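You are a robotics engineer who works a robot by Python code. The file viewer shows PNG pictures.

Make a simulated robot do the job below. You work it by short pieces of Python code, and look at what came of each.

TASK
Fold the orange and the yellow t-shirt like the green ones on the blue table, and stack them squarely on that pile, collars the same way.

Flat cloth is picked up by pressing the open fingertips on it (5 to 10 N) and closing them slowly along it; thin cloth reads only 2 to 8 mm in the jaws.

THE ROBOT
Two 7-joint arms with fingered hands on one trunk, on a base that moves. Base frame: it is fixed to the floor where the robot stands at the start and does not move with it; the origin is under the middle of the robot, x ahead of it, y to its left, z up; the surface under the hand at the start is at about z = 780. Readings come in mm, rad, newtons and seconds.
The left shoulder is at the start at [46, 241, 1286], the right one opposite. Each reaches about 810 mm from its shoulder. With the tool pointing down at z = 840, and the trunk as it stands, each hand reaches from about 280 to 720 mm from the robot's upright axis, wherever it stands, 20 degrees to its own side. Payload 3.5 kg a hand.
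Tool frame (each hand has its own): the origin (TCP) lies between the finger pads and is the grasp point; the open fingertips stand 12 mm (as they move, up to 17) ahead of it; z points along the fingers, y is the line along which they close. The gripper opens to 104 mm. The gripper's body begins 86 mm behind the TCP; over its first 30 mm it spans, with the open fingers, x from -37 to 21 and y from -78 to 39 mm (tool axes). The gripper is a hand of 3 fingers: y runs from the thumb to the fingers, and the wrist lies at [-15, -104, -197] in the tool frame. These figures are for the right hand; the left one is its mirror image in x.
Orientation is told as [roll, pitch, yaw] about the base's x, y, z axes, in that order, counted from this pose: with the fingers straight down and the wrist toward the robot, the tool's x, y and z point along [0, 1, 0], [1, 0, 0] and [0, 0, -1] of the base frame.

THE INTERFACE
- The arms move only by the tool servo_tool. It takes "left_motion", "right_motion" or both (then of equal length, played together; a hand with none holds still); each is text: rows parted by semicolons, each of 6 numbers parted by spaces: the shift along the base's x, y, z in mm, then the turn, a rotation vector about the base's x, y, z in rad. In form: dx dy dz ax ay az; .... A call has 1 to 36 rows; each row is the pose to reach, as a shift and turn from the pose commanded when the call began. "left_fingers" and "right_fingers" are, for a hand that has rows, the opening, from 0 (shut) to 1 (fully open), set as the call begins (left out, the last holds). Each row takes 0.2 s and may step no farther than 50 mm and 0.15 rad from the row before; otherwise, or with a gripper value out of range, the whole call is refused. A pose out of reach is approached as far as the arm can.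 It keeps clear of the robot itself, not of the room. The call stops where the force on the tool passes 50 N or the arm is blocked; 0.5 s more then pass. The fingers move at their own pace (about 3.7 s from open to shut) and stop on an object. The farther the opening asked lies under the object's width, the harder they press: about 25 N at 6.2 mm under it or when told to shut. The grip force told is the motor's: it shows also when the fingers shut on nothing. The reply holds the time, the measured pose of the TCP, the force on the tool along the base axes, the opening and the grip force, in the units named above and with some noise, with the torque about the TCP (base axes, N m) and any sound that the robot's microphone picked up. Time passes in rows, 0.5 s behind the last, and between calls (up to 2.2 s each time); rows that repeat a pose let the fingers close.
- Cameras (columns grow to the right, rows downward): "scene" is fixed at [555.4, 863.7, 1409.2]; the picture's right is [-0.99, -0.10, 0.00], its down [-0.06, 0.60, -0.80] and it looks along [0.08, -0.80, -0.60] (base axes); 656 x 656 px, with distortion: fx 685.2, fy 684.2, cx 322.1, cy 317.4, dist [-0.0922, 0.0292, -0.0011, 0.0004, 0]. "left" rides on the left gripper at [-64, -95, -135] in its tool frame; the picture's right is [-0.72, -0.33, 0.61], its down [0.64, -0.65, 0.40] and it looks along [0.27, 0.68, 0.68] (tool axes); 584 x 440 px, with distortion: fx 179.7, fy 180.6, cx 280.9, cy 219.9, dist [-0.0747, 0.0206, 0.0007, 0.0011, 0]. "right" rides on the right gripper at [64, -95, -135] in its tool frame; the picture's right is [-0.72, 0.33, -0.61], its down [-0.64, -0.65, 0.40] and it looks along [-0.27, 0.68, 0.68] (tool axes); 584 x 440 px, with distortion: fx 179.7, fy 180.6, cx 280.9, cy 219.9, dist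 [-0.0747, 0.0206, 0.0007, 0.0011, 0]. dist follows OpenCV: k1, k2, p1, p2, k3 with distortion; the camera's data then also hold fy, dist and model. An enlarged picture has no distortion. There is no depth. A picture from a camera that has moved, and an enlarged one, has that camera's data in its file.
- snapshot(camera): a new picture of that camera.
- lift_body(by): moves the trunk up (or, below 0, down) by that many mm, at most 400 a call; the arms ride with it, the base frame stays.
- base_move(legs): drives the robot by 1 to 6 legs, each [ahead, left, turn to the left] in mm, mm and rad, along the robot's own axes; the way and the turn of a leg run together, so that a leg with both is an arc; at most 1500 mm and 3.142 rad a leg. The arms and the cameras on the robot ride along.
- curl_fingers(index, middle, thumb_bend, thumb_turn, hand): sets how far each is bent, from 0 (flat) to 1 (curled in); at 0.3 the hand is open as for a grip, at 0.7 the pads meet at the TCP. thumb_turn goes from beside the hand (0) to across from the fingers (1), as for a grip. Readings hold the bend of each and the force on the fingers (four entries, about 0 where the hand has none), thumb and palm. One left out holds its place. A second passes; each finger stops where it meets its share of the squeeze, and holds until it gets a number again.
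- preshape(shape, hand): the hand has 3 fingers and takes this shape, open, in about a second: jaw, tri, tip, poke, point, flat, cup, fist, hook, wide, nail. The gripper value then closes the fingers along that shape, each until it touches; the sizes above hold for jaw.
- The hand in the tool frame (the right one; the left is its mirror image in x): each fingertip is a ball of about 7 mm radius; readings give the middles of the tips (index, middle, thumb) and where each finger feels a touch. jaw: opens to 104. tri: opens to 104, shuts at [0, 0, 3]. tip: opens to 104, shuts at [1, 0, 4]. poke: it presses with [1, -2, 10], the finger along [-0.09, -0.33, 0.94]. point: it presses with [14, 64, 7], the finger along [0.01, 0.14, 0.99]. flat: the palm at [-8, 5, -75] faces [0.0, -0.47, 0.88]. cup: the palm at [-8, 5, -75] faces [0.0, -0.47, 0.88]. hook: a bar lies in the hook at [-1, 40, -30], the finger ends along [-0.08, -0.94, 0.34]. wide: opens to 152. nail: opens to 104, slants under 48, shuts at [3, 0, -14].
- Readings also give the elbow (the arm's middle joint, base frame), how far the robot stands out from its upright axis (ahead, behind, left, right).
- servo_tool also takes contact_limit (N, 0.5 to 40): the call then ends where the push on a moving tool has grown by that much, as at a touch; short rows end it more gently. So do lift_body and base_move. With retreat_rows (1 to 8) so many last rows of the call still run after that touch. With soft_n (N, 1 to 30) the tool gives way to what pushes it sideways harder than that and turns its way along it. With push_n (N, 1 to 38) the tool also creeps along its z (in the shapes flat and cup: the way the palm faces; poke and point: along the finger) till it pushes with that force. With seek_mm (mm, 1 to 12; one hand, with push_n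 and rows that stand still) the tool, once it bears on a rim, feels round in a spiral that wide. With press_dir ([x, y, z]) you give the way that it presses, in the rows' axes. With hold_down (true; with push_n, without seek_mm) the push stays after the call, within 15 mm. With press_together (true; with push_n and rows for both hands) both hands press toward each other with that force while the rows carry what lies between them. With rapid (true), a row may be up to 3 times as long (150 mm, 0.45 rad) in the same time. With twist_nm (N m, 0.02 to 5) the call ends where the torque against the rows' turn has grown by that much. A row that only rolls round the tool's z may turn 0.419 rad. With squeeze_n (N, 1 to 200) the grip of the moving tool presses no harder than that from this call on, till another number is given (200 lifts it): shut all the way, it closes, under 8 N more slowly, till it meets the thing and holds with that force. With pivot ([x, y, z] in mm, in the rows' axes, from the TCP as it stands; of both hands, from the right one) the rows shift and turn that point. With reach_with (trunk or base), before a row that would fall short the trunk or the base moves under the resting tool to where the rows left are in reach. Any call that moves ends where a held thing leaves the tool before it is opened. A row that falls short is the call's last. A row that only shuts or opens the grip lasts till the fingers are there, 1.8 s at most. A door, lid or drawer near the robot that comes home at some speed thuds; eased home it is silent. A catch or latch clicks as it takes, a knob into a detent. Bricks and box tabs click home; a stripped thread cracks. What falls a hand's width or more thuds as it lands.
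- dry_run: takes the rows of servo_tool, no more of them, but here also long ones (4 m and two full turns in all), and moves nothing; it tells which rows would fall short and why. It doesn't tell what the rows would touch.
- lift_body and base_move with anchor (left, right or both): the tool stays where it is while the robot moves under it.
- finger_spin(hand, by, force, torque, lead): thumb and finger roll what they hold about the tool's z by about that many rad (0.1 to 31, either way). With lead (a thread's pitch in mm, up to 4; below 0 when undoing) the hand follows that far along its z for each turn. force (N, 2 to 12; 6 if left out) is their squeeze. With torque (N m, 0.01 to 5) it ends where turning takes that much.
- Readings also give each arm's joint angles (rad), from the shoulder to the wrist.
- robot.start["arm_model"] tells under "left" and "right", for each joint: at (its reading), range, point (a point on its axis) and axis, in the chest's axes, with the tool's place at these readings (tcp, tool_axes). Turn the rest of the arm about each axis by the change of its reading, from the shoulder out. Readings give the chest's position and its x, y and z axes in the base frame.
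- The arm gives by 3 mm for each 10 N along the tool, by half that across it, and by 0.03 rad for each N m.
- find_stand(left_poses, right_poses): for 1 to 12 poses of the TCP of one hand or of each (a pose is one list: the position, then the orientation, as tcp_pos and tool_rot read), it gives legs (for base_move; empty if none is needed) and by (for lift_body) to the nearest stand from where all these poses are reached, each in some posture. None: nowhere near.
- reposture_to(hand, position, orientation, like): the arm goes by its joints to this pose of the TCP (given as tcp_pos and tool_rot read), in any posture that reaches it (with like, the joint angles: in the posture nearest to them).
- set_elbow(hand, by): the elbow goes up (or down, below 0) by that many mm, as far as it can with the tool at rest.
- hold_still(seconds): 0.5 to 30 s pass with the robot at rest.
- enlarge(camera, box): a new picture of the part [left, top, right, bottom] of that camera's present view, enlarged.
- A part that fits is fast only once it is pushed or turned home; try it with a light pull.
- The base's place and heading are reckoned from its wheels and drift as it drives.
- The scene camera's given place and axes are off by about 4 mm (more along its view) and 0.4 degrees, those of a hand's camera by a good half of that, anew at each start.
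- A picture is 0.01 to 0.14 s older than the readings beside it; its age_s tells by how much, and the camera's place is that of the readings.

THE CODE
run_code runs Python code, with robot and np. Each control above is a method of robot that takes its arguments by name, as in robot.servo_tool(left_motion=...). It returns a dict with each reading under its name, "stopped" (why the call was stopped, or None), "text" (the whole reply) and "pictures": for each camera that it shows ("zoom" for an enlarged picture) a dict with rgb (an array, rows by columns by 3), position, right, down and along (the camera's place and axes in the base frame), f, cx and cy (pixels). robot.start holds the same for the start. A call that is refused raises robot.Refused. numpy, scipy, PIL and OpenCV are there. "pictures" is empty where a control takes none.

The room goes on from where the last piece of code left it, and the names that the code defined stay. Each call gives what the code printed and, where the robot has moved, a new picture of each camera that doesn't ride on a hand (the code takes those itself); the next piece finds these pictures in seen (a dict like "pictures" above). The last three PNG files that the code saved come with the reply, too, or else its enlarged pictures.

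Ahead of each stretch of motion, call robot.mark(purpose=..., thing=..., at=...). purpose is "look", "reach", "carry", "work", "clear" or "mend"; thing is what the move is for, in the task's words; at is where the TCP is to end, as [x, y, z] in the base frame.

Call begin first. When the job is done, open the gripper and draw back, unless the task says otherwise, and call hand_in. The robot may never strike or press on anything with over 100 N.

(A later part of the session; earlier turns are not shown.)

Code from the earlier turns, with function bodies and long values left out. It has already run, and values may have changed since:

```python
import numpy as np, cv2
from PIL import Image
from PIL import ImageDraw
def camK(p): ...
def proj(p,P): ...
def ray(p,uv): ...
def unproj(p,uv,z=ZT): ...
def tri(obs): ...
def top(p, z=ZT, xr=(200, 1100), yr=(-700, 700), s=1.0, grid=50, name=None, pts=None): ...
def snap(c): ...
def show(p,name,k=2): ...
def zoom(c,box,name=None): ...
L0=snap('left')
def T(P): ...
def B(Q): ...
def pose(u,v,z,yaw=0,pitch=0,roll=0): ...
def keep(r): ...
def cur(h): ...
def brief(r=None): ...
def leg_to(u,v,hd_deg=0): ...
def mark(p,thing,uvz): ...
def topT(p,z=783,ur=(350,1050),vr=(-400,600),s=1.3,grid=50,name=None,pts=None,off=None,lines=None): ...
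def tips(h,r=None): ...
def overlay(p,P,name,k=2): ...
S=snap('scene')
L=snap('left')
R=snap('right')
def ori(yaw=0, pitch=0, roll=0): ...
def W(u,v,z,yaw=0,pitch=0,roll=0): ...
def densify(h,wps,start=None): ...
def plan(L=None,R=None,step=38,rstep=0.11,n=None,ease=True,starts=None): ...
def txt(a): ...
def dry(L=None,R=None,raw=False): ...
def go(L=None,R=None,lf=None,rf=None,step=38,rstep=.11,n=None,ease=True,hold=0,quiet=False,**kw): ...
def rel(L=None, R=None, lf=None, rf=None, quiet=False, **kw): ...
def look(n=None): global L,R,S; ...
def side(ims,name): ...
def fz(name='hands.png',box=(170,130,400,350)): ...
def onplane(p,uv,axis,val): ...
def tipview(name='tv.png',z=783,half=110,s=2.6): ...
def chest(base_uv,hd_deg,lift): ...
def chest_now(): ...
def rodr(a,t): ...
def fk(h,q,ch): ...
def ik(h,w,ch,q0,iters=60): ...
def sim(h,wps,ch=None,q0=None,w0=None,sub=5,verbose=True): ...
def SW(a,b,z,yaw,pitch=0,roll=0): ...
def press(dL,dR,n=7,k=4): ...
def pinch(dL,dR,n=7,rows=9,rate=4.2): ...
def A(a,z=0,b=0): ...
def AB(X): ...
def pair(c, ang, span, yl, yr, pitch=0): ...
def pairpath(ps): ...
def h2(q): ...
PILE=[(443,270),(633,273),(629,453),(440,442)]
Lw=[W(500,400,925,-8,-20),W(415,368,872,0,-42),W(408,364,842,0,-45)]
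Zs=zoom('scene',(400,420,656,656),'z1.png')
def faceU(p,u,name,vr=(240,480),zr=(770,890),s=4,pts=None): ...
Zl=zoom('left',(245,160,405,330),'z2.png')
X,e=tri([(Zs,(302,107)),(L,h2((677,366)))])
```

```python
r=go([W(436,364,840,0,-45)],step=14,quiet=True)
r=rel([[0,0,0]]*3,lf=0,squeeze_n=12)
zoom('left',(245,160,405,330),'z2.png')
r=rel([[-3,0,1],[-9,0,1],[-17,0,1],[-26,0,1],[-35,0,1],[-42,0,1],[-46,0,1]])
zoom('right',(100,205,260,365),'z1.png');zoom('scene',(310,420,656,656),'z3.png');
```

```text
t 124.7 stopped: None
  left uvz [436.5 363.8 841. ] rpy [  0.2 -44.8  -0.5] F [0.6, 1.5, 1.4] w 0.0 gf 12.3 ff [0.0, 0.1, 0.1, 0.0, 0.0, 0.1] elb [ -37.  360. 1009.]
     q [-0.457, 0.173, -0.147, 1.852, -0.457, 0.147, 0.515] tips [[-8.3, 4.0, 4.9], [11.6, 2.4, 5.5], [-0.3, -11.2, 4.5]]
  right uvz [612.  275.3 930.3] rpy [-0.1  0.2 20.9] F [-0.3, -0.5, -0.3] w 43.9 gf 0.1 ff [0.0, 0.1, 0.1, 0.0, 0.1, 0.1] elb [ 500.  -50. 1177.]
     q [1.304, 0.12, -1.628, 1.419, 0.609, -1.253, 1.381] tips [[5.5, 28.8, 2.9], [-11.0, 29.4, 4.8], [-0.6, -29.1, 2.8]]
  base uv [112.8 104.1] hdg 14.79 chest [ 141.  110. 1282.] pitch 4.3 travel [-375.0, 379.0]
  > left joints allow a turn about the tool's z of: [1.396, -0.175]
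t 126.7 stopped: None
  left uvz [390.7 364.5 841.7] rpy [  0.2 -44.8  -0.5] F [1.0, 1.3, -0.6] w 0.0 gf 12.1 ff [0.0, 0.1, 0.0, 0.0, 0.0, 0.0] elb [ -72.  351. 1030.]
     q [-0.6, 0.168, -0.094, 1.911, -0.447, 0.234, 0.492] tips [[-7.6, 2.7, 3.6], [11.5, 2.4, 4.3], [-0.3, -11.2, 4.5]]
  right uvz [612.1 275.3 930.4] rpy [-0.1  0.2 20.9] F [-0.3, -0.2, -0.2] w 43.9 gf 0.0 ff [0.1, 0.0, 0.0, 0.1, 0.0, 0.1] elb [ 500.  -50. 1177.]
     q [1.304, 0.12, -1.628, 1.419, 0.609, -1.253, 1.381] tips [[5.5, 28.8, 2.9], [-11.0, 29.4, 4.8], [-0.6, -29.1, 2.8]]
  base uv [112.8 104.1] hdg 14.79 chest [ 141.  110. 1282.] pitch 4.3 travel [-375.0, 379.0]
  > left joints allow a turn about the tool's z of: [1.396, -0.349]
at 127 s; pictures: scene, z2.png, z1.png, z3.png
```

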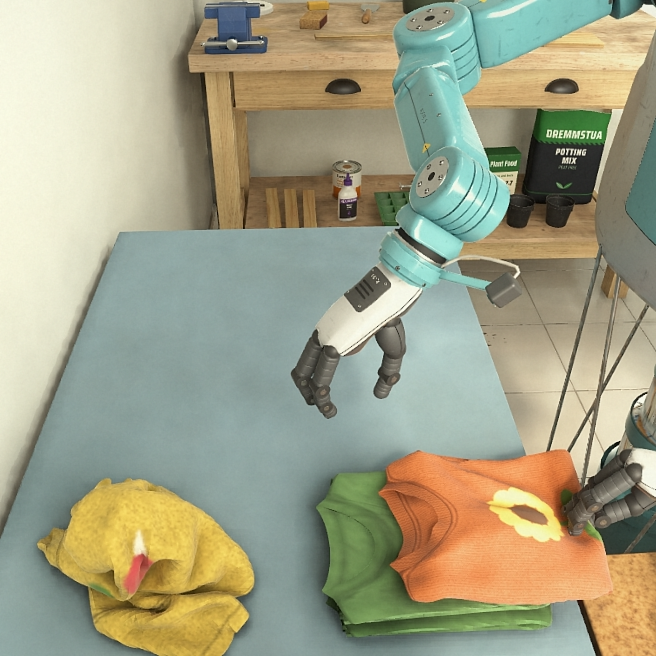

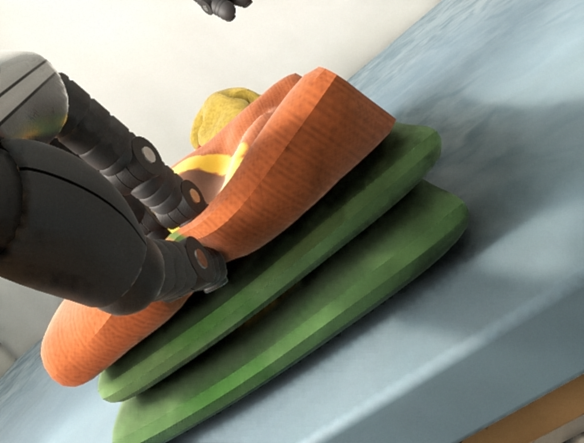

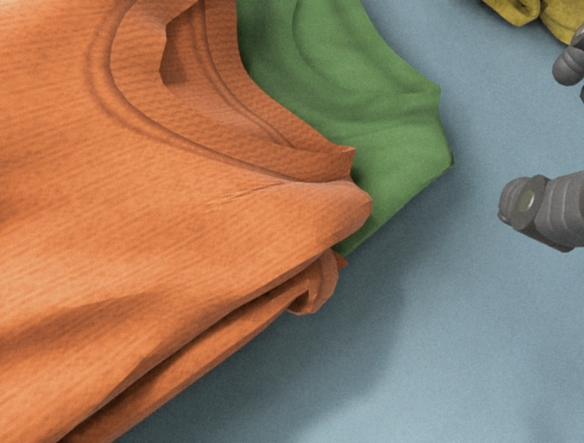

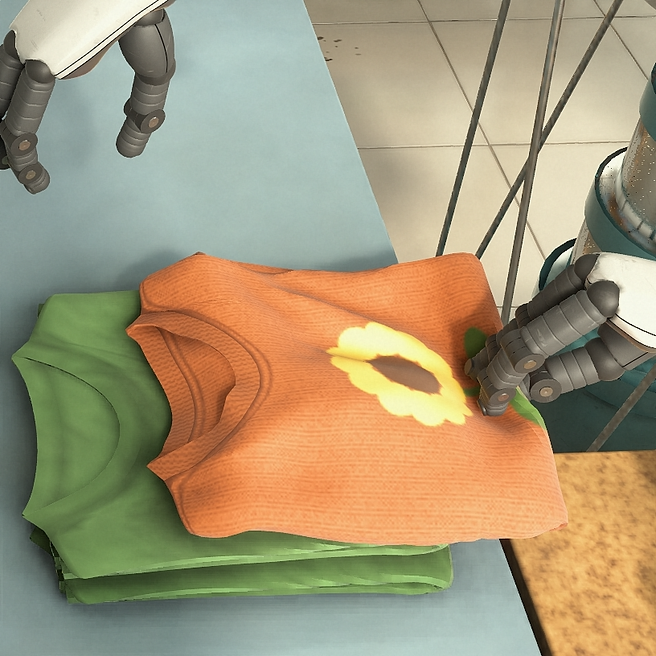

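```python
r=rel([[-3,0,0],[-9,0,1],[-16,0,2],[-21,0,3],[-23,0,3]],quiet=True)
zoom('right',(60,225,220,385),'z1.png');zoom('scene',(340,420,656,656),'z3.png');
```

```text
at 131 s; pictures: scene, z1.png, z3.png
```

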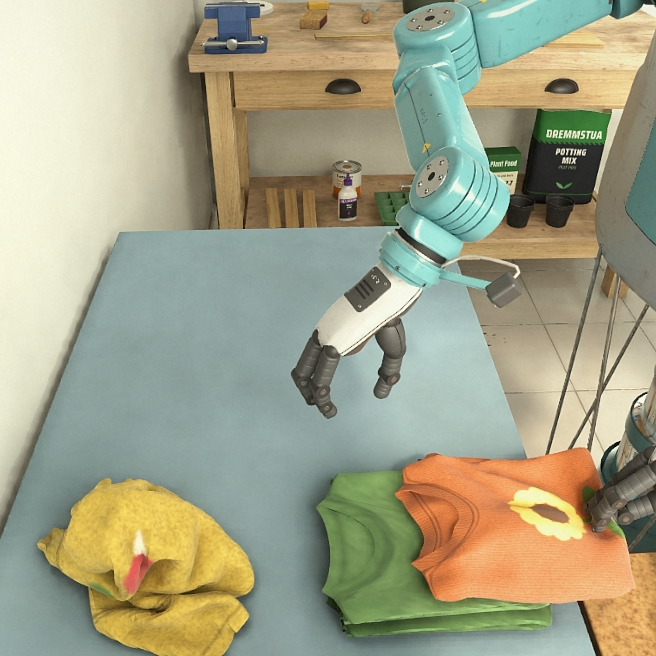

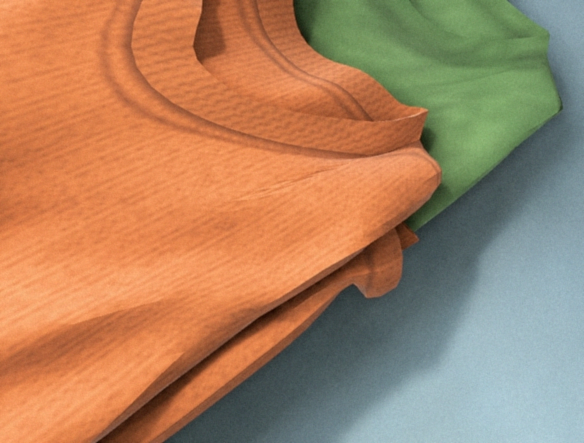

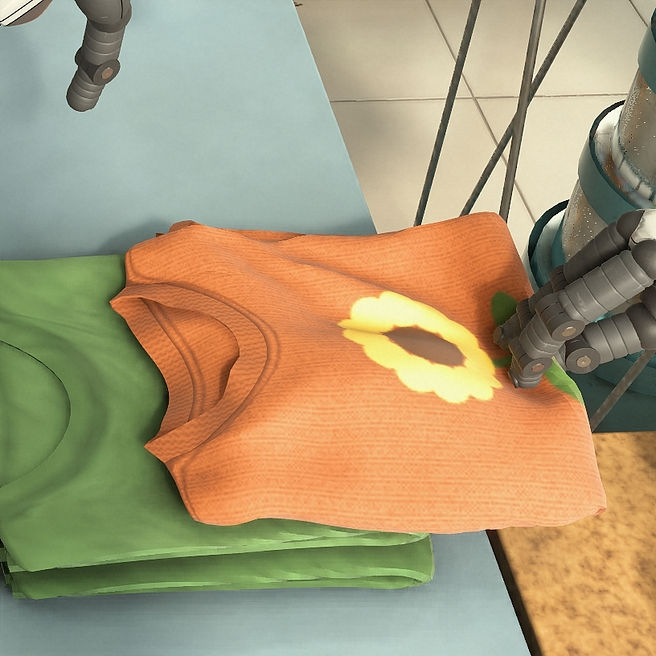

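```python
look();topT(S,z=845,name='d0.png',ur=(330,720),vr=(220,520),s=2.2,pts=PILE)
r=go([W(445,365,842,0,-45)],step=9)
look();zoom('right',(130,205,290,365),'z1.png');topT(S,z=845,name='d.png',ur=(330,720),vr=(220,520),s=2.2,pts=PILE)
```

```text
t 133.2 stopped: None
  left uvz [444.2 364.7 842.2] rpy [ -0.5 -45.2   0.5] F [-0.2, 1.4, 0.4] w 0.0 gf 11.9 ff [0.0, 0.0, 0.1, 0.0, 0.0, 0.1] elb [ -30.  360. 1006.]
     q [-0.435, 0.164, -0.15, 1.84, -0.435, 0.14, 0.497] tips [[-7.6, 2.7, 3.6], [11.5, 2.4, 4.3], [-0.3, -11.2, 4.5]]
  right uvz [612.  275.4 930.4] rpy [-0.1  0.2 20.9] F [-0.3, -0.2, -0.1] w 43.9 gf 0.1 ff [0.1, 0.0, 0.0, 0.1, 0.1, 0.1] elb [ 500.  -50. 1177.]
     q [1.304, 0.12, -1.628, 1.419, 0.609, -1.253, 1.381] tips [[5.5, 28.8, 2.9], [-11.0, 29.4, 4.8], [-0.6, -29.1, 2.8]]
  base uv [112.8 104.1] hdg 14.79 chest [ 141.  110. 1282.] pitch 4.3 travel [-375.0, 379.0]
  > left joints allow a turn about the tool's z of: [1.396, -0.175]
at 133 s; pictures: scene, d0.png, z1.png, d.png
```

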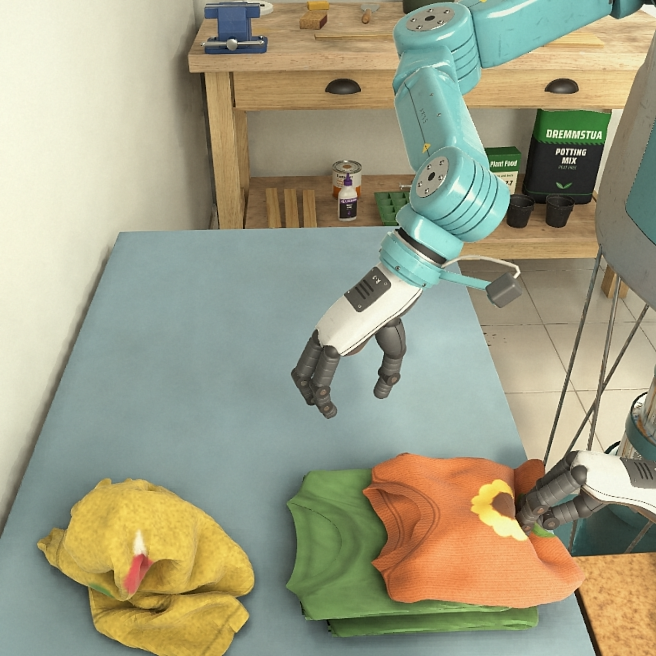

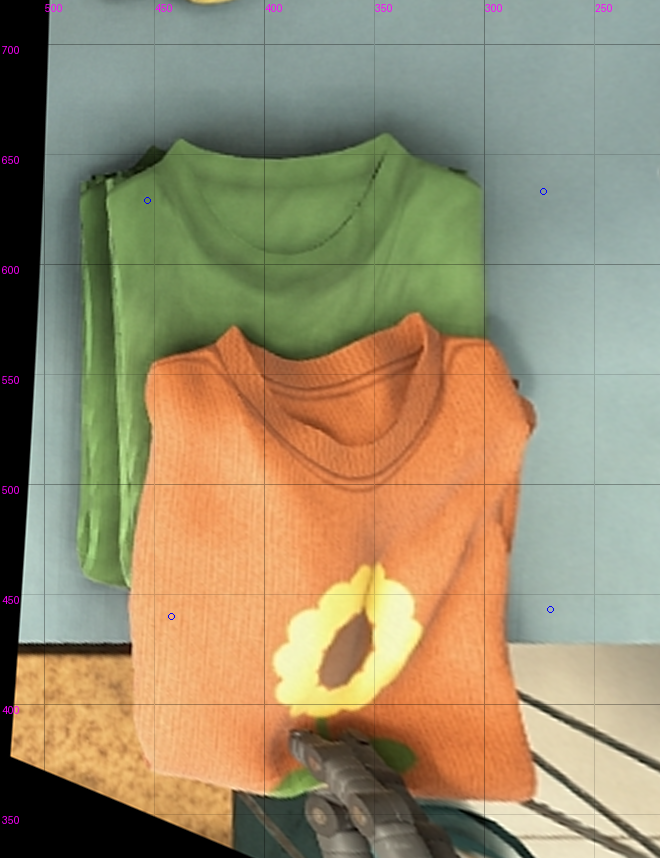

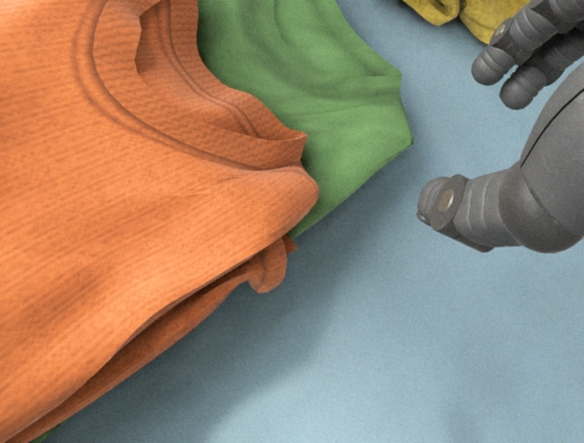

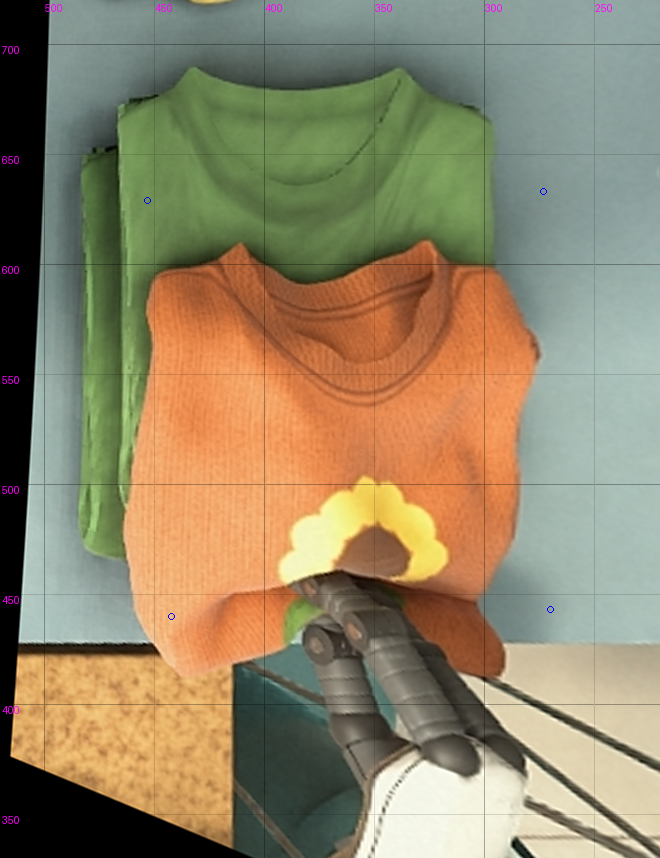

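```python
zoom('left',(200,110,440,400),'z2.png');zoom('scene',(420,430,640,656),'z3.png');show(R,'a.png')
```

```text
at 133 s; pictures: z2.png, z3.png, a.png
```

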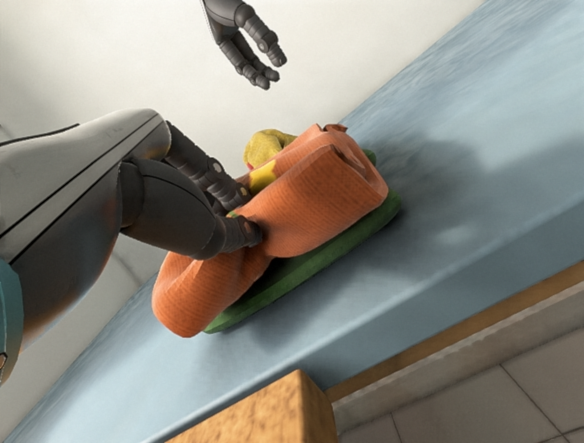

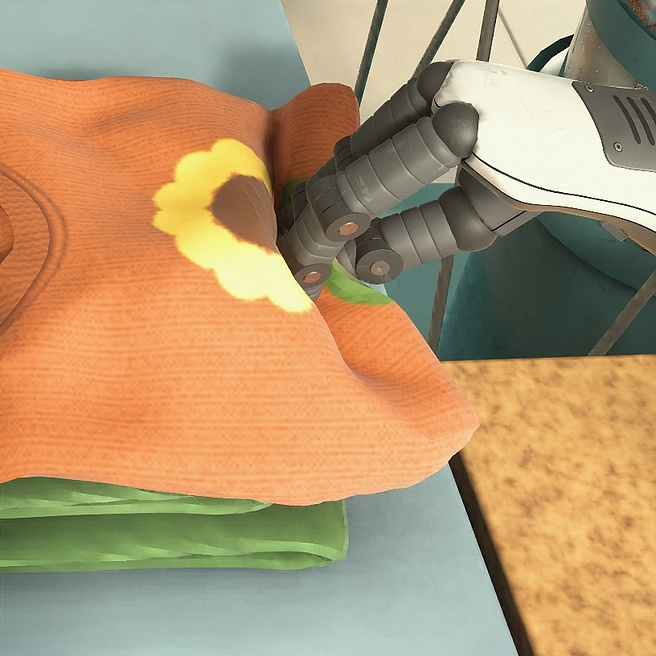

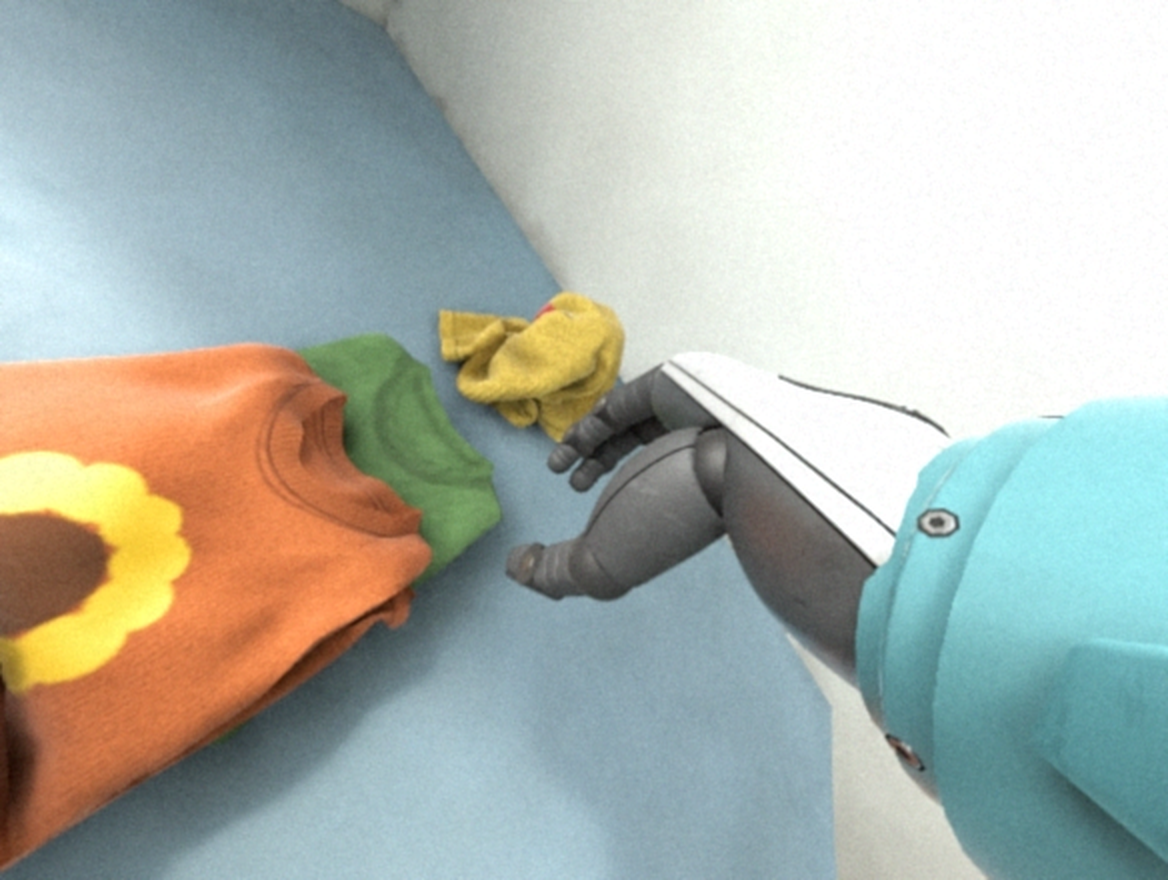

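```python
mark('mend','orange t-shirt, buckled on the pile',[400,365,856])
r=go([W(432,365,853,0,-45),W(400,365,857,0,-45)],step=10)
look();zoom('left',(200,110,440,400),'z2.png');zoom('right',(0,130,300,440),'z1.png');topT(S,z=845,name='d.png',ur=(330,720),vr=(220,520),s=2.2,pts=PILE)
```

```text
t 135.0 stopped: None
  left uvz [400.5 365.2 856.7] rpy [  0.2 -44.8   0. ] F [1.2, 1.8, -0.1] w 0.0 gf 12.1 ff [0.0, 0.0, 0.0, 0.0, 0.1, 0.0] elb [ -71.  356. 1029.]
     q [-0.59, 0.185, -0.113, 1.967, -0.429, 0.161, 0.487] tips [[-7.6, 2.7, 3.6], [11.5, 2.4, 4.3], [-0.3, -11.2, 4.5]]
  right uvz [612.  275.3 930.4] rpy [-0.1  0.2 20.9] F [-0.2, -0.3, -0.2] w 43.9 gf 0.0 ff [0.0, 0.0, 0.0, 0.0, 0.1, 0.0] elb [ 500.  -50. 1177.]
     q [1.304, 0.12, -1.628, 1.419, 0.609, -1.253, 1.381] tips [[5.5, 28.8, 2.9], [-11.0, 29.4, 4.8], [-0.6, -29.1, 2.8]]
  base uv [112.8 104.1] hdg 14.79 chest [ 141.  110. 1282.] pitch 4.3 travel [-375.0, 379.0]
  > left joints allow a turn about the tool's z of: [1.222, -0.349]
at 135 s; pictures: scene, z2.png, z1.png, d.png
```

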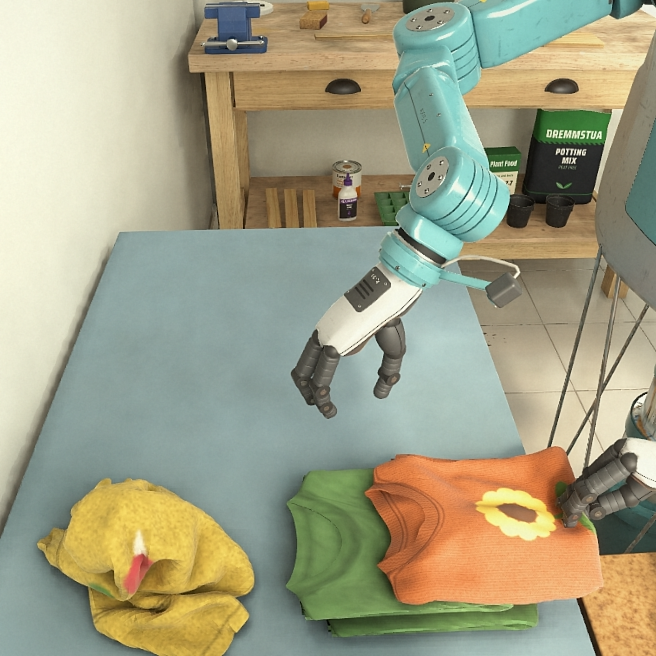

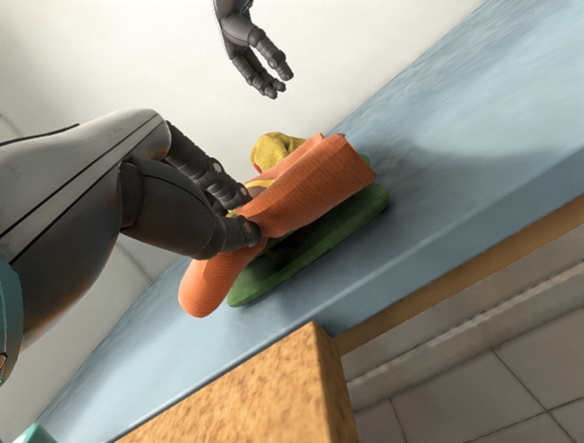

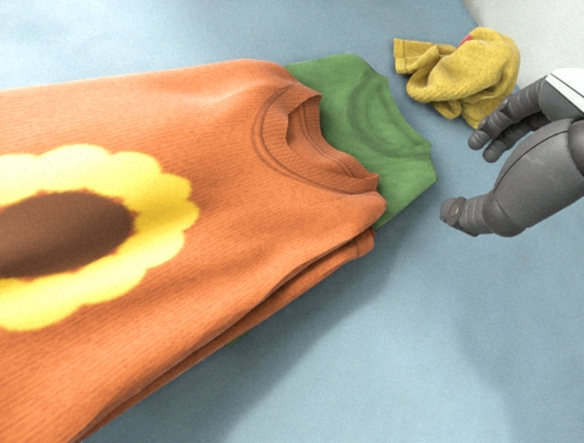

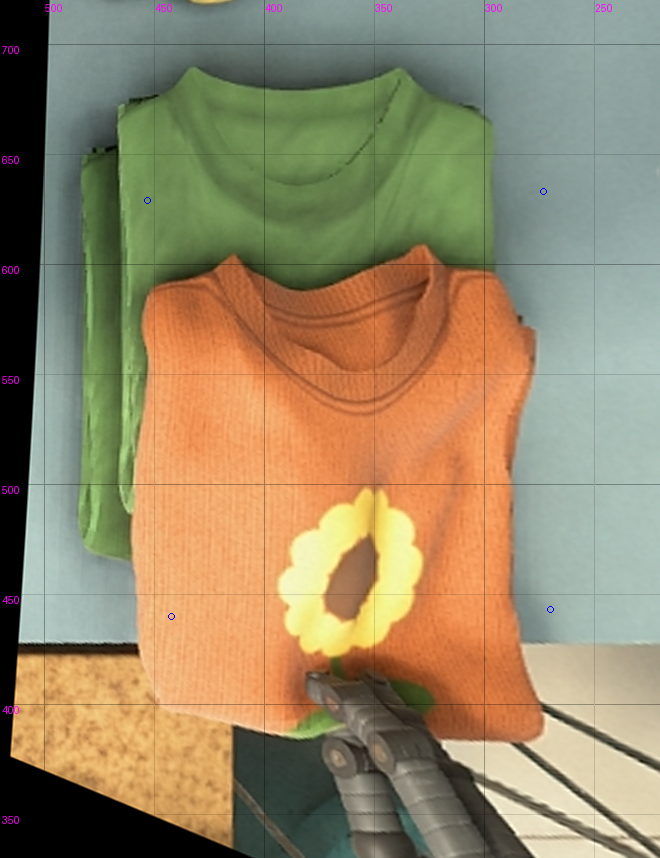

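```python
r=go([W(402,365,840,0,-45)],step=10,quiet=True)
r=rel([[0,0,0]]+[[-2*i,0,.5*i] for i in range(1,7)],lf=.5,squeeze_n=200,quiet=True)
Lw=[W(368,375,862,-5,-45),W(400,450,905,-30,-45),W(495,510,895,-58,-48)]
Rw=[W(590,255,925,35,-12),W(550,230,910,52,-32),W(510,215,890,62,-48)]
dry(Lw,Rw)
r=go(Lw,Rw,rf=.5,step=30)
look();topT(S,z=845,name='d.png',ur=(330,720),vr=(220,520),s=2.2,pts=PILE);show(L,'a.png');show(R,'b.png')
```

```text
every row is in reach
t 142.5 stopped: None
  left uvz [495.4 508.9 895.6] rpy [ -0.4 -48.2 -57.6] F [0.5, -0.1, 0.9] w 51.9 gf 0.0 ff [0.1, 0.1, 0.1, 0.0, 0.0, 0.0] elb [ 193.  562. 1087.]
     q [0.634, 0.705, -0.648, 0.679, -0.614, 1.485, 1.117] tips [[-6.4, 32.6, 4.4], [11.4, 33.4, 4.4], [0.6, -34.1, 2.6]]
  right uvz [510.4 214.4 889.3] rpy [  0.1 -48.   61.8] F [0.4, 1.1, 0.0] w 51.2 gf 0.0 ff [0.0, 0.0, 0.1, 0.1, 0.1, 0.0] elb [ 419. -230. 1078.]
     q [0.759, 0.649, -1.691, 1.77, -1.365, -0.628, 2.185] tips [[5.9, 32.6, 4.9], [-11.0, 32.6, 3.8], [0.6, -34.1, 3.7]]
  base uv [112.8 104.1] hdg 14.79 chest [ 142.  110. 1281.] pitch 4.3 travel [-375.0, 379.0]
  > left joints allow a turn about the tool's z of: [0.175, -4.712]
  > right joints allow a turn about the tool's z of: [2.618, -2.094]
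at 142 s; pictures: scene, d.png, a.png, b.png
```

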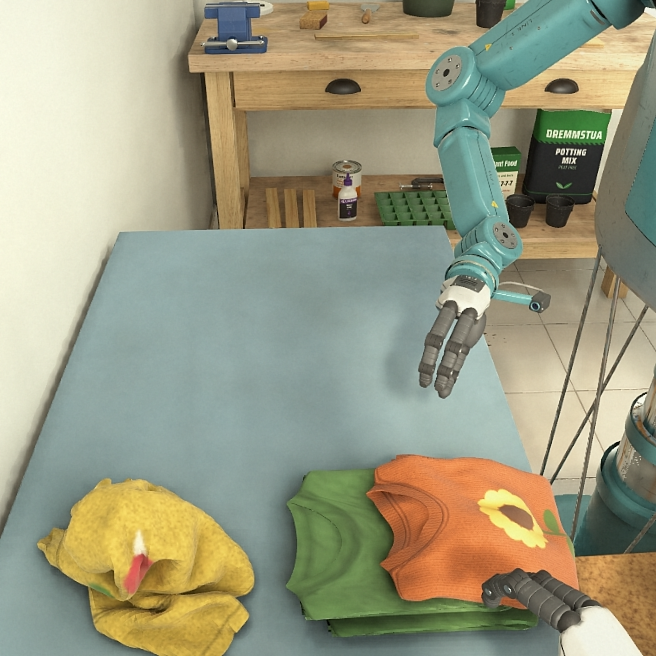

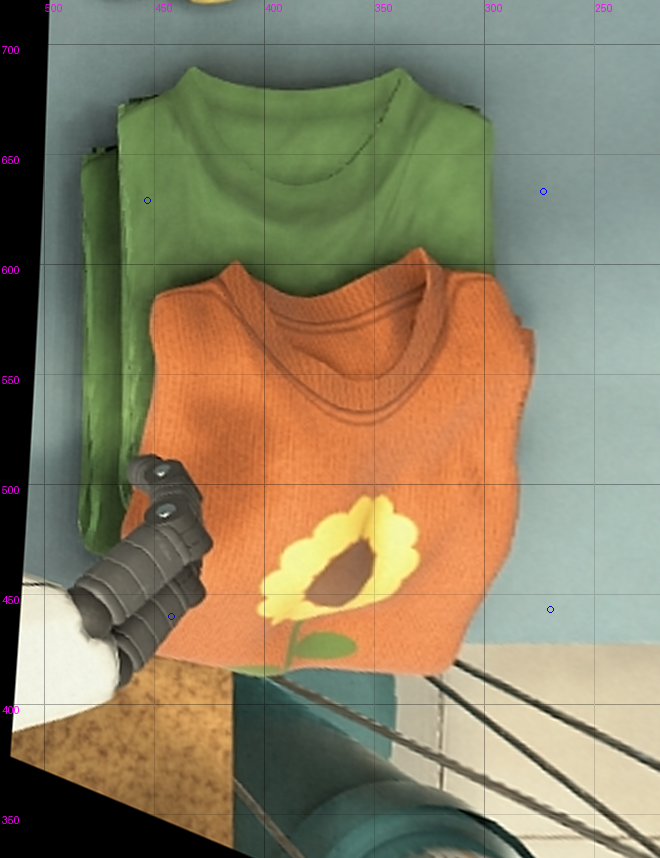

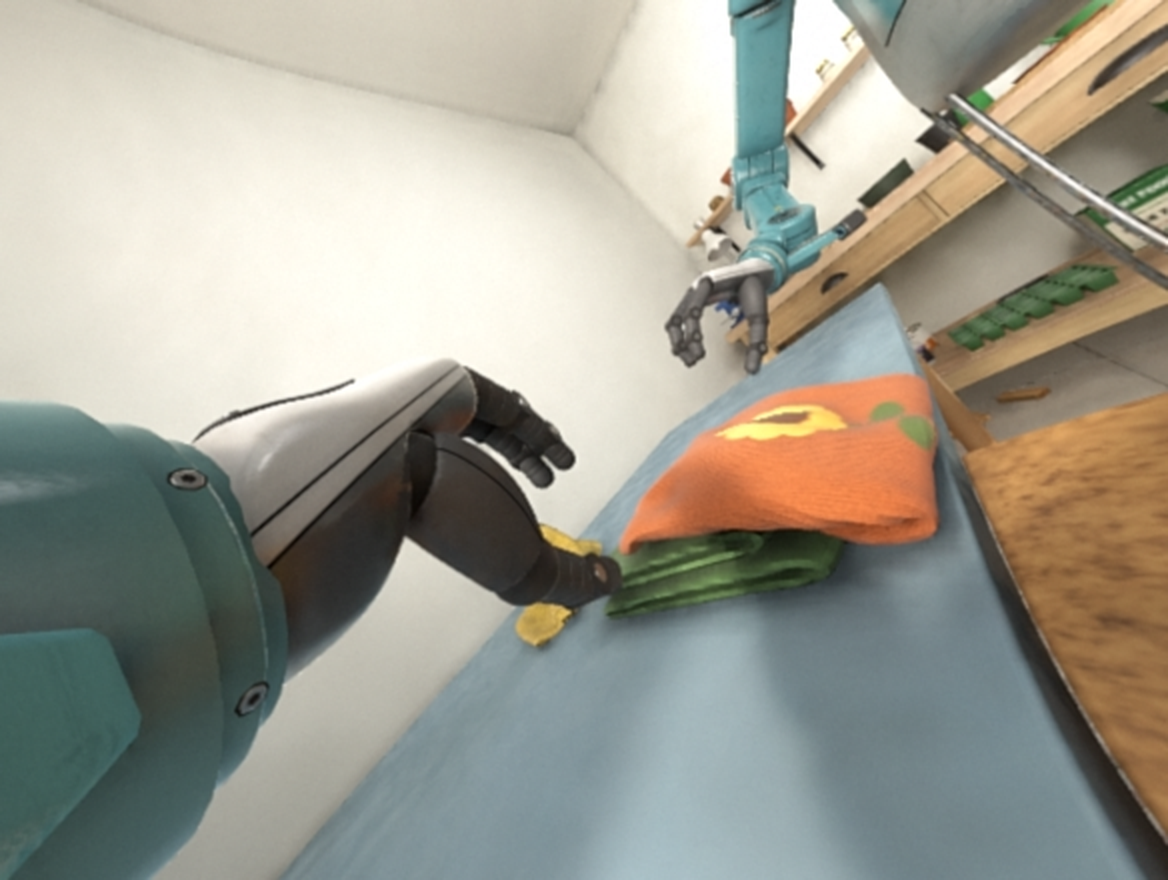

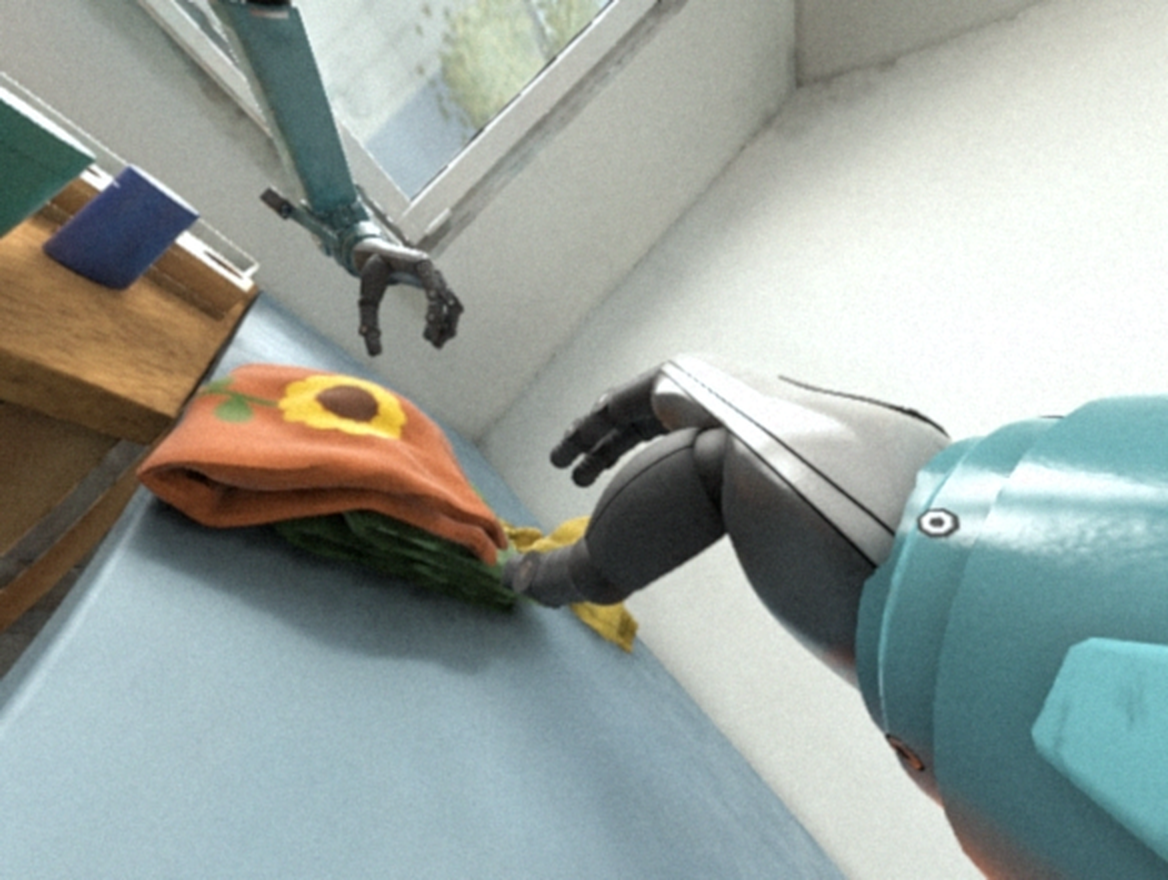

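```python
Zr=zoom('right',(0,20,140,180),'z3.png')
print('side corner',T(tri([(L,h2((967,453))),(R,h2((178,413))),(L0,h2((596,692)))])[0]).round(0))
for z in (770,780): print(z,'blue now',T(unproj(R,[h2((90,268))],z)).round(0),'start: green,blue',T(unproj(L0,[h2((595,868)),h2((510,870))],z)).round(0))
def faceV(p,v,name,ur=(380,700),zr=(770,890),s=3.6):
    zs=zr[1]-(np.arange(int((zr[1]-zr[0])*s))+.5)/s; us=ur[0]+(np.arange(int((ur[1]-ur[0])*s))+.5)/s
    Z,X=np.meshgrid(zs,us,indexing='ij')
    uv=np.nan_to_num(proj(p,B(np.stack([X,np.full_like(Z,v),Z],-1))).astype(np.float32),nan=-10)
    I=Image.fromarray(cv2.remap(p['rgb'],uv[...,0],uv[...,1],cv2.INTER_CUBIC));d=ImageDraw.Draw(I)
    st=20 if s>2 else 50
    for z in np.arange(np.ceil(zr[0]/st)*st,zr[1],st): y=(zr[1]-z)*s;d.line([(0,y),(I.size[0],y)],fill=(90,90,90));d.text((2,y),str(int(z)),fill=(255,0,255))
    for u in np.arange(np.ceil(ur[0]/50)*50,ur[1],50): x=(u-ur[0])*s;d.line([(x,0),(x,I.size[1])],fill=(90,90,90));d.text((x+1,2),str(int(u)),fill=(255,0,255))
    if name: I.save(name)
    return np.array(I)
Zl=zoom('left',(290,170,480,320));Zr=zoom('right',(60,170,270,320))
Image.fromarray(np.vstack([faceV(Zl,448,None),faceV(Zr,275,None)])).save('f.png')
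topT(R,z=778,name='t.png',ur=(150,450),vr=(330,800),s=2)
```

```text
side corner [387. 367. 782.]
770 blue now [[288. 596. 770.]] start: green,blue [[288. 447. 770.]
 [320. 545. 770.]]
780 blue now [[294. 561. 780.]] start: green,blue [[288. 439. 780.]
 [320. 534. 780.]]
at 142 s; pictures: z3.png, f.png, t.png
```

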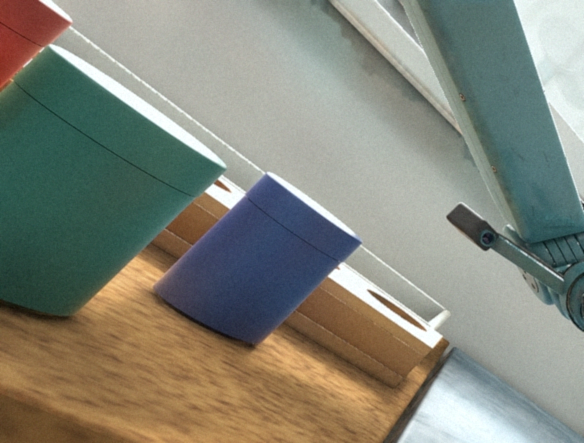

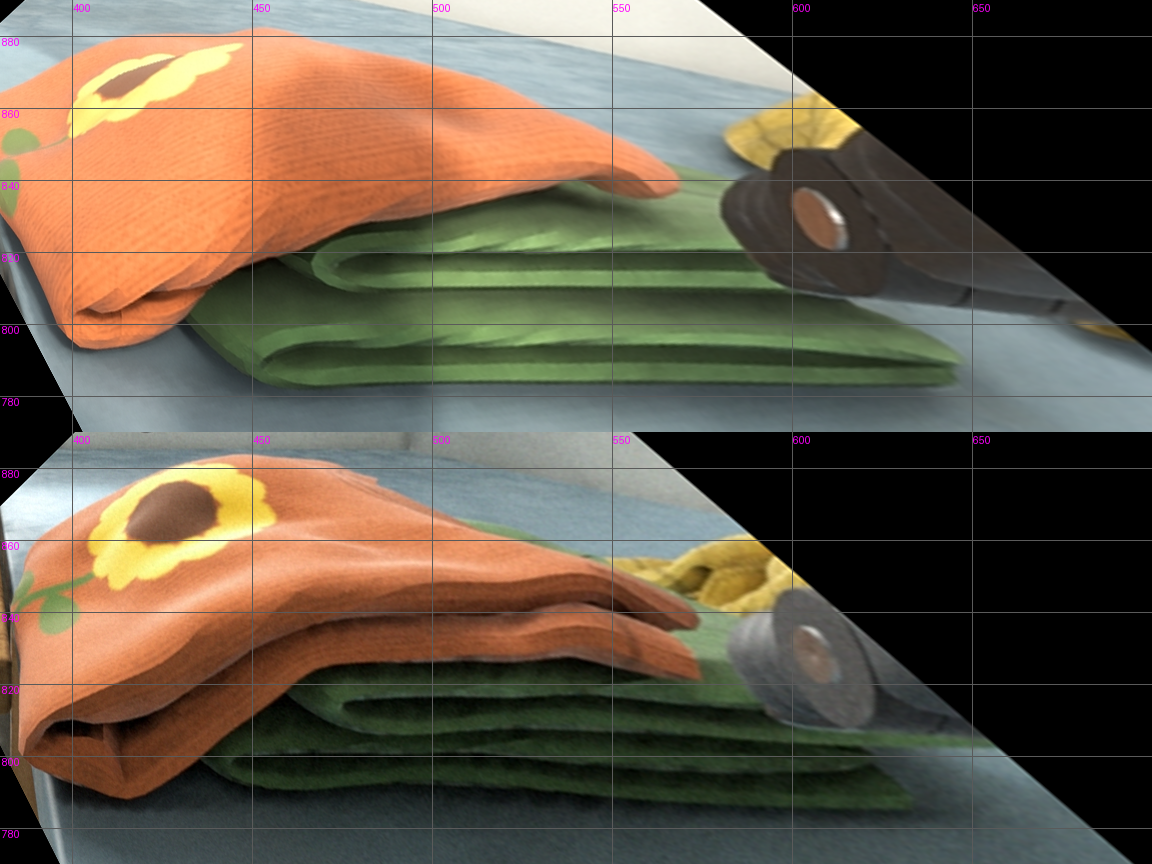

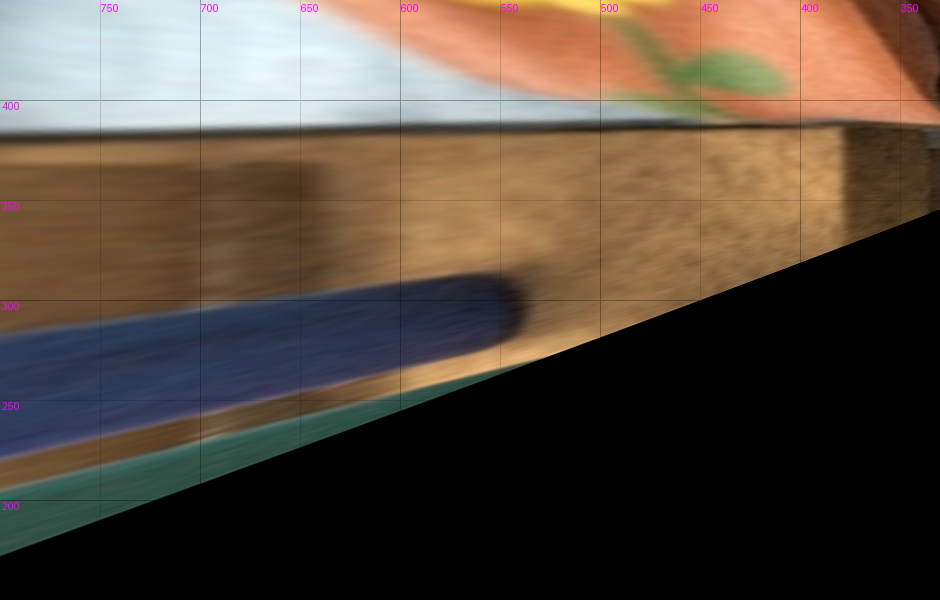

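```python
for lift in (-100,-140):
    ch=chest((113,104),14.8,lift);print(lift)
    sim('left',[W(495,509,895,-58,-48),W(530,432,842,-62,-35),W(545,432,940,-62,-35),W(605,432,842,-62,-35)],ch)
    sim('right',[W(510,214,889,62,-48),W(530,284,840,62,-48),W(545,284,940,62,-48),W(605,284,840,62,-48)],ch)
```

```text
-100
left [495. 509. 895.] err 0/0.00 worst 0 q [ 0.49  1.   -0.53  1.29 -0.5   1.23  1.34] elb [ 139.  615. 1030.] wr [393. 701. 949.]
left [530. 432. 842.] err 0/0.00 worst 0 q [ 0.65  0.89 -0.75  1.39 -0.81  1.01  1.52] elb [ 180.  600. 1016.] wr [450. 615. 944.]
left [545. 432. 940.] err 0/0.00 worst 0 q [ 0.8   0.99 -0.75  1.56 -0.82  1.    1.78] elb [ 186.  621. 1054.] wr [ 465.  615. 1042.]
left [605. 432. 842.] err 0/0.00 worst 0 q [ 0.89  0.66 -0.81  1.01 -0.88  1.14  1.5 ] elb [ 259.  565. 1013.] wr [525. 615. 944.]
right [510. 214. 889.] err 0/0.00 worst 0 q [ 0.93  0.78 -1.67  2.16 -0.94 -0.68  1.76] elb [ 453. -253. 1016.] wr [422.  16. 943.]
right [530. 284. 840.] err 0/0.00 worst 0 q [ 0.89  0.51 -1.64  1.82 -1.02 -0.63  1.85] elb [ 458. -180.  980.] wr [442.  86. 894.]
right [545. 284. 940.] err 0/0.00 worst 0 q [ 1.14  0.57 -1.65  2.07 -0.59 -0.72  1.62] elb [ 498. -188. 1037.] wr [457.  86. 994.]
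right [605. 284. 840.] err 0/0.00 worst 0 q [ 0.89  0.49 -1.47  1.62 -1.14 -0.39  2.03] elb [ 461. -174.  982.] wr [517.  86. 894.]
-140
left [495. 509. 895.] err 0/0.00 worst 0 q [ 0.45  1.12 -0.46  1.46 -0.44  1.16  1.4 ] elb [ 129.  632. 1013.] wr [393. 701. 949.]
left [530. 432. 842.] err 0/0.00 worst 0 q [ 0.67  0.99 -0.72  1.56 -0.8   0.96  1.63] elb [175. 619. 994.] wr [450. 615. 944.]
left [545. 432. 940.] err 0/0.00 worst 0 q [ 0.86  1.06 -0.71  1.68 -0.82  0.98  1.89] elb [ 186.  635. 1031.] wr [ 465.  615. 1042.]
left [605. 432. 842.] err 0/0.00 worst 0 q [ 0.9   0.76 -0.78  1.23 -0.89  1.09  1.64] elb [249. 589. 983.] wr [525. 615. 944.]
right [510. 214. 889.] err 0/0.00 worst 0 q [ 1.02  0.81 -1.66  2.32 -0.77 -0.74  1.61] elb [ 472. -256.  990.] wr [422.  16. 943.]
right [530. 284. 840.] err 0/0.00 worst 0 q [ 0.98  0.55 -1.64  1.99 -0.83 -0.7   1.68] elb [ 479. -185.  953.] wr [442.  86. 894.]
right [545. 284. 940.] err 0/0.00 worst 0 q [ 1.24  0.59 -1.62  2.2  -0.43 -0.81  1.51] elb [ 520. -186. 1013.] wr [457.  86. 994.]
right [605. 284. 840.] err 0/0.00 worst 0 q [ 1.    0.55 -1.51  1.79 -0.85 -0.46  1.79] elb [ 486. -184.  961.] wr [517.  86. 894.]
at 142 s; pictures: none, as the robot has not moved
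```

```python
mark('mend','orange t-shirt, grip both sides',[530,432,842])
r=keep(robot.lift_body(by=-100,anchor='both'))
Lw=[W(520,456,856,-64,-42)];Rw=[W(518,264,846,64,-48)]
r=go(Lw,Rw,step=18)
look();Zl=zoom('left',(230,150,420,320),'z1.png');Zr=zoom('right',(140,150,330,320),'z2.png');Zs=zoom('scene',(330,400,600,656),'z3.png')
```

```text
t 146.4 stopped: None
  left uvz [520.  456.3 855.8] rpy [  0.2 -42.  -64.2] F [0.3, 0.5, 0.5] w 51.9 gf 0.1 ff [0.0, 0.1, 0.0, 0.0, 0.1, 0.0] elb [ 177.  599. 1008.]
     q [0.635, 0.887, -0.672, 1.279, -0.682, 1.192, 1.407] tips [[-6.4, 32.6, 4.4], [11.4, 33.4, 4.4], [0.6, -34.1, 2.6]]
  right uvz [518.1 264.4 845.1] rpy [  0.1 -48.1  64.3] F [0.0, 0.9, -0.1] w 51.2 gf 0.1 ff [0.0, 0.0, 0.0, 0.0, 0.1, 0.0] elb [ 460. -203.  984.]
     q [0.908, 0.593, -1.66, 1.923, -1.023, -0.614, 1.852] tips [[5.9, 32.6, 4.9], [-11.0, 32.6, 3.8], [0.6, -34.1, 3.7]]
  base uv [112.8 104.1] hdg 14.79 chest [ 167.  117. 1181.] pitch 8.5 travel [-275.0, 479.0]
  > left joints allow a turn about the tool's z of: [6.283, -1.047]
  > right joints allow a turn about the tool's z of: [2.094, -2.269]
at 146 s; pictures: scene, z1.png, z2.png, z3.png
```

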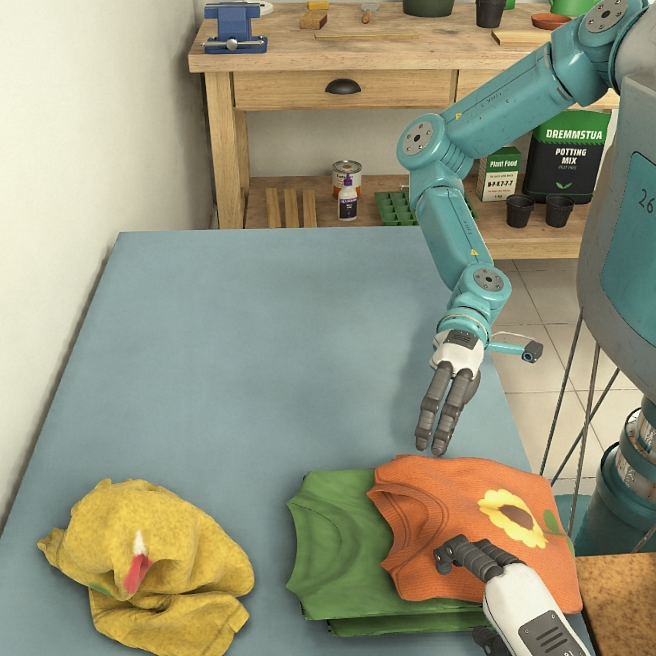

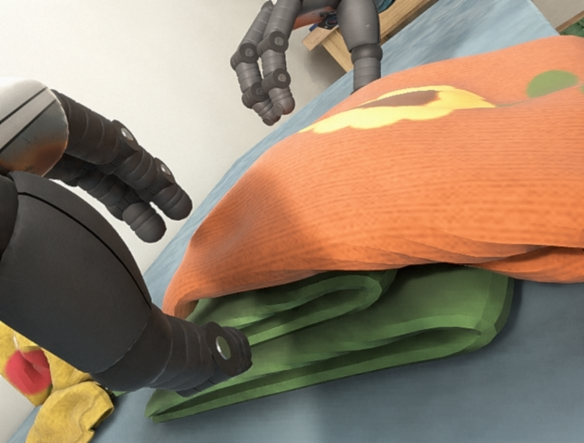

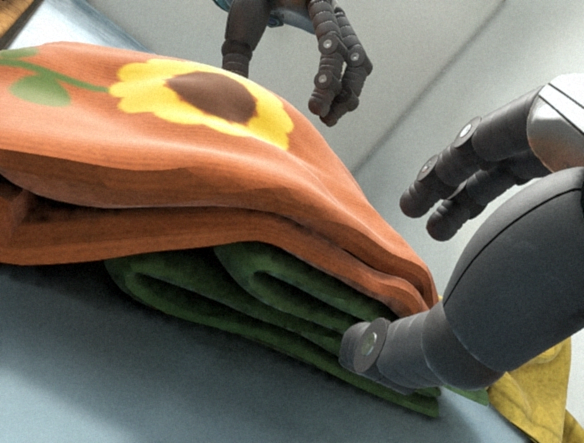

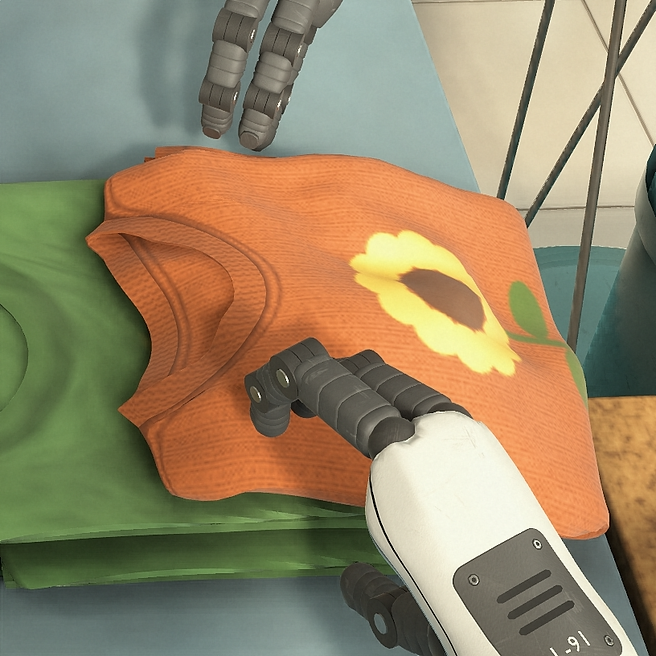

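```python
Lw=[W(526,444,861,-64,-47),W(541,412,862,-64,-47)];Rw=[W(527,276,855,64,-47),W(541,303,861,64,-47)]
dry(Lw,Rw)
r=go(Lw,Rw,step=9)
zoom('left',(230,150,420,320),'z1.png');zoom('right',(140,150,330,320),'z2.png');zoom('scene',(330,400,600,656),'z3.png');
```

```text
every row is in reach
t 148.6 stopped: None
  left uvz [541.1 411.9 861.1] rpy [  0.  -46.8 -64.1] F [-0.1, 0.7, 0.7] w 51.9 gf 0.0 ff [0.1, 0.1, 0.0, 0.1, 0.1, 0.1] elb [191. 582. 991.]
     q [0.639, 0.796, -0.681, 1.299, -0.667, 1.129, 1.403] tips [[-6.4, 32.6, 4.4], [11.4, 33.4, 4.4], [-0.2, -34.9, 2.5]]
  right uvz [540.7 303.2 861.2] rpy [  0.2 -47.   63.7] F [-0.1, 0.5, 0.3] w 51.3 gf 0.1 ff [0.0, 0.0, 0.0, 0.0, 0.0, 0.0] elb [ 480. -167.  991.]
     q [0.993, 0.483, -1.642, 1.845, -0.831, -0.607, 1.754] tips [[5.9, 32.6, 4.9], [-11.0, 32.6, 3.8], [0.6, -34.1, 3.7]]
  base uv [112.8 104.1] hdg 14.79 chest [ 167.  117. 1181.] pitch 8.5 travel [-275.0, 479.0]
  > left joints allow a turn about the tool's z of: [6.283, -4.538]
  > right joints allow a turn about the tool's z of: [1.92, -5.236]
at 149 s; pictures: scene, z1.png, z2.png, z3.png
```

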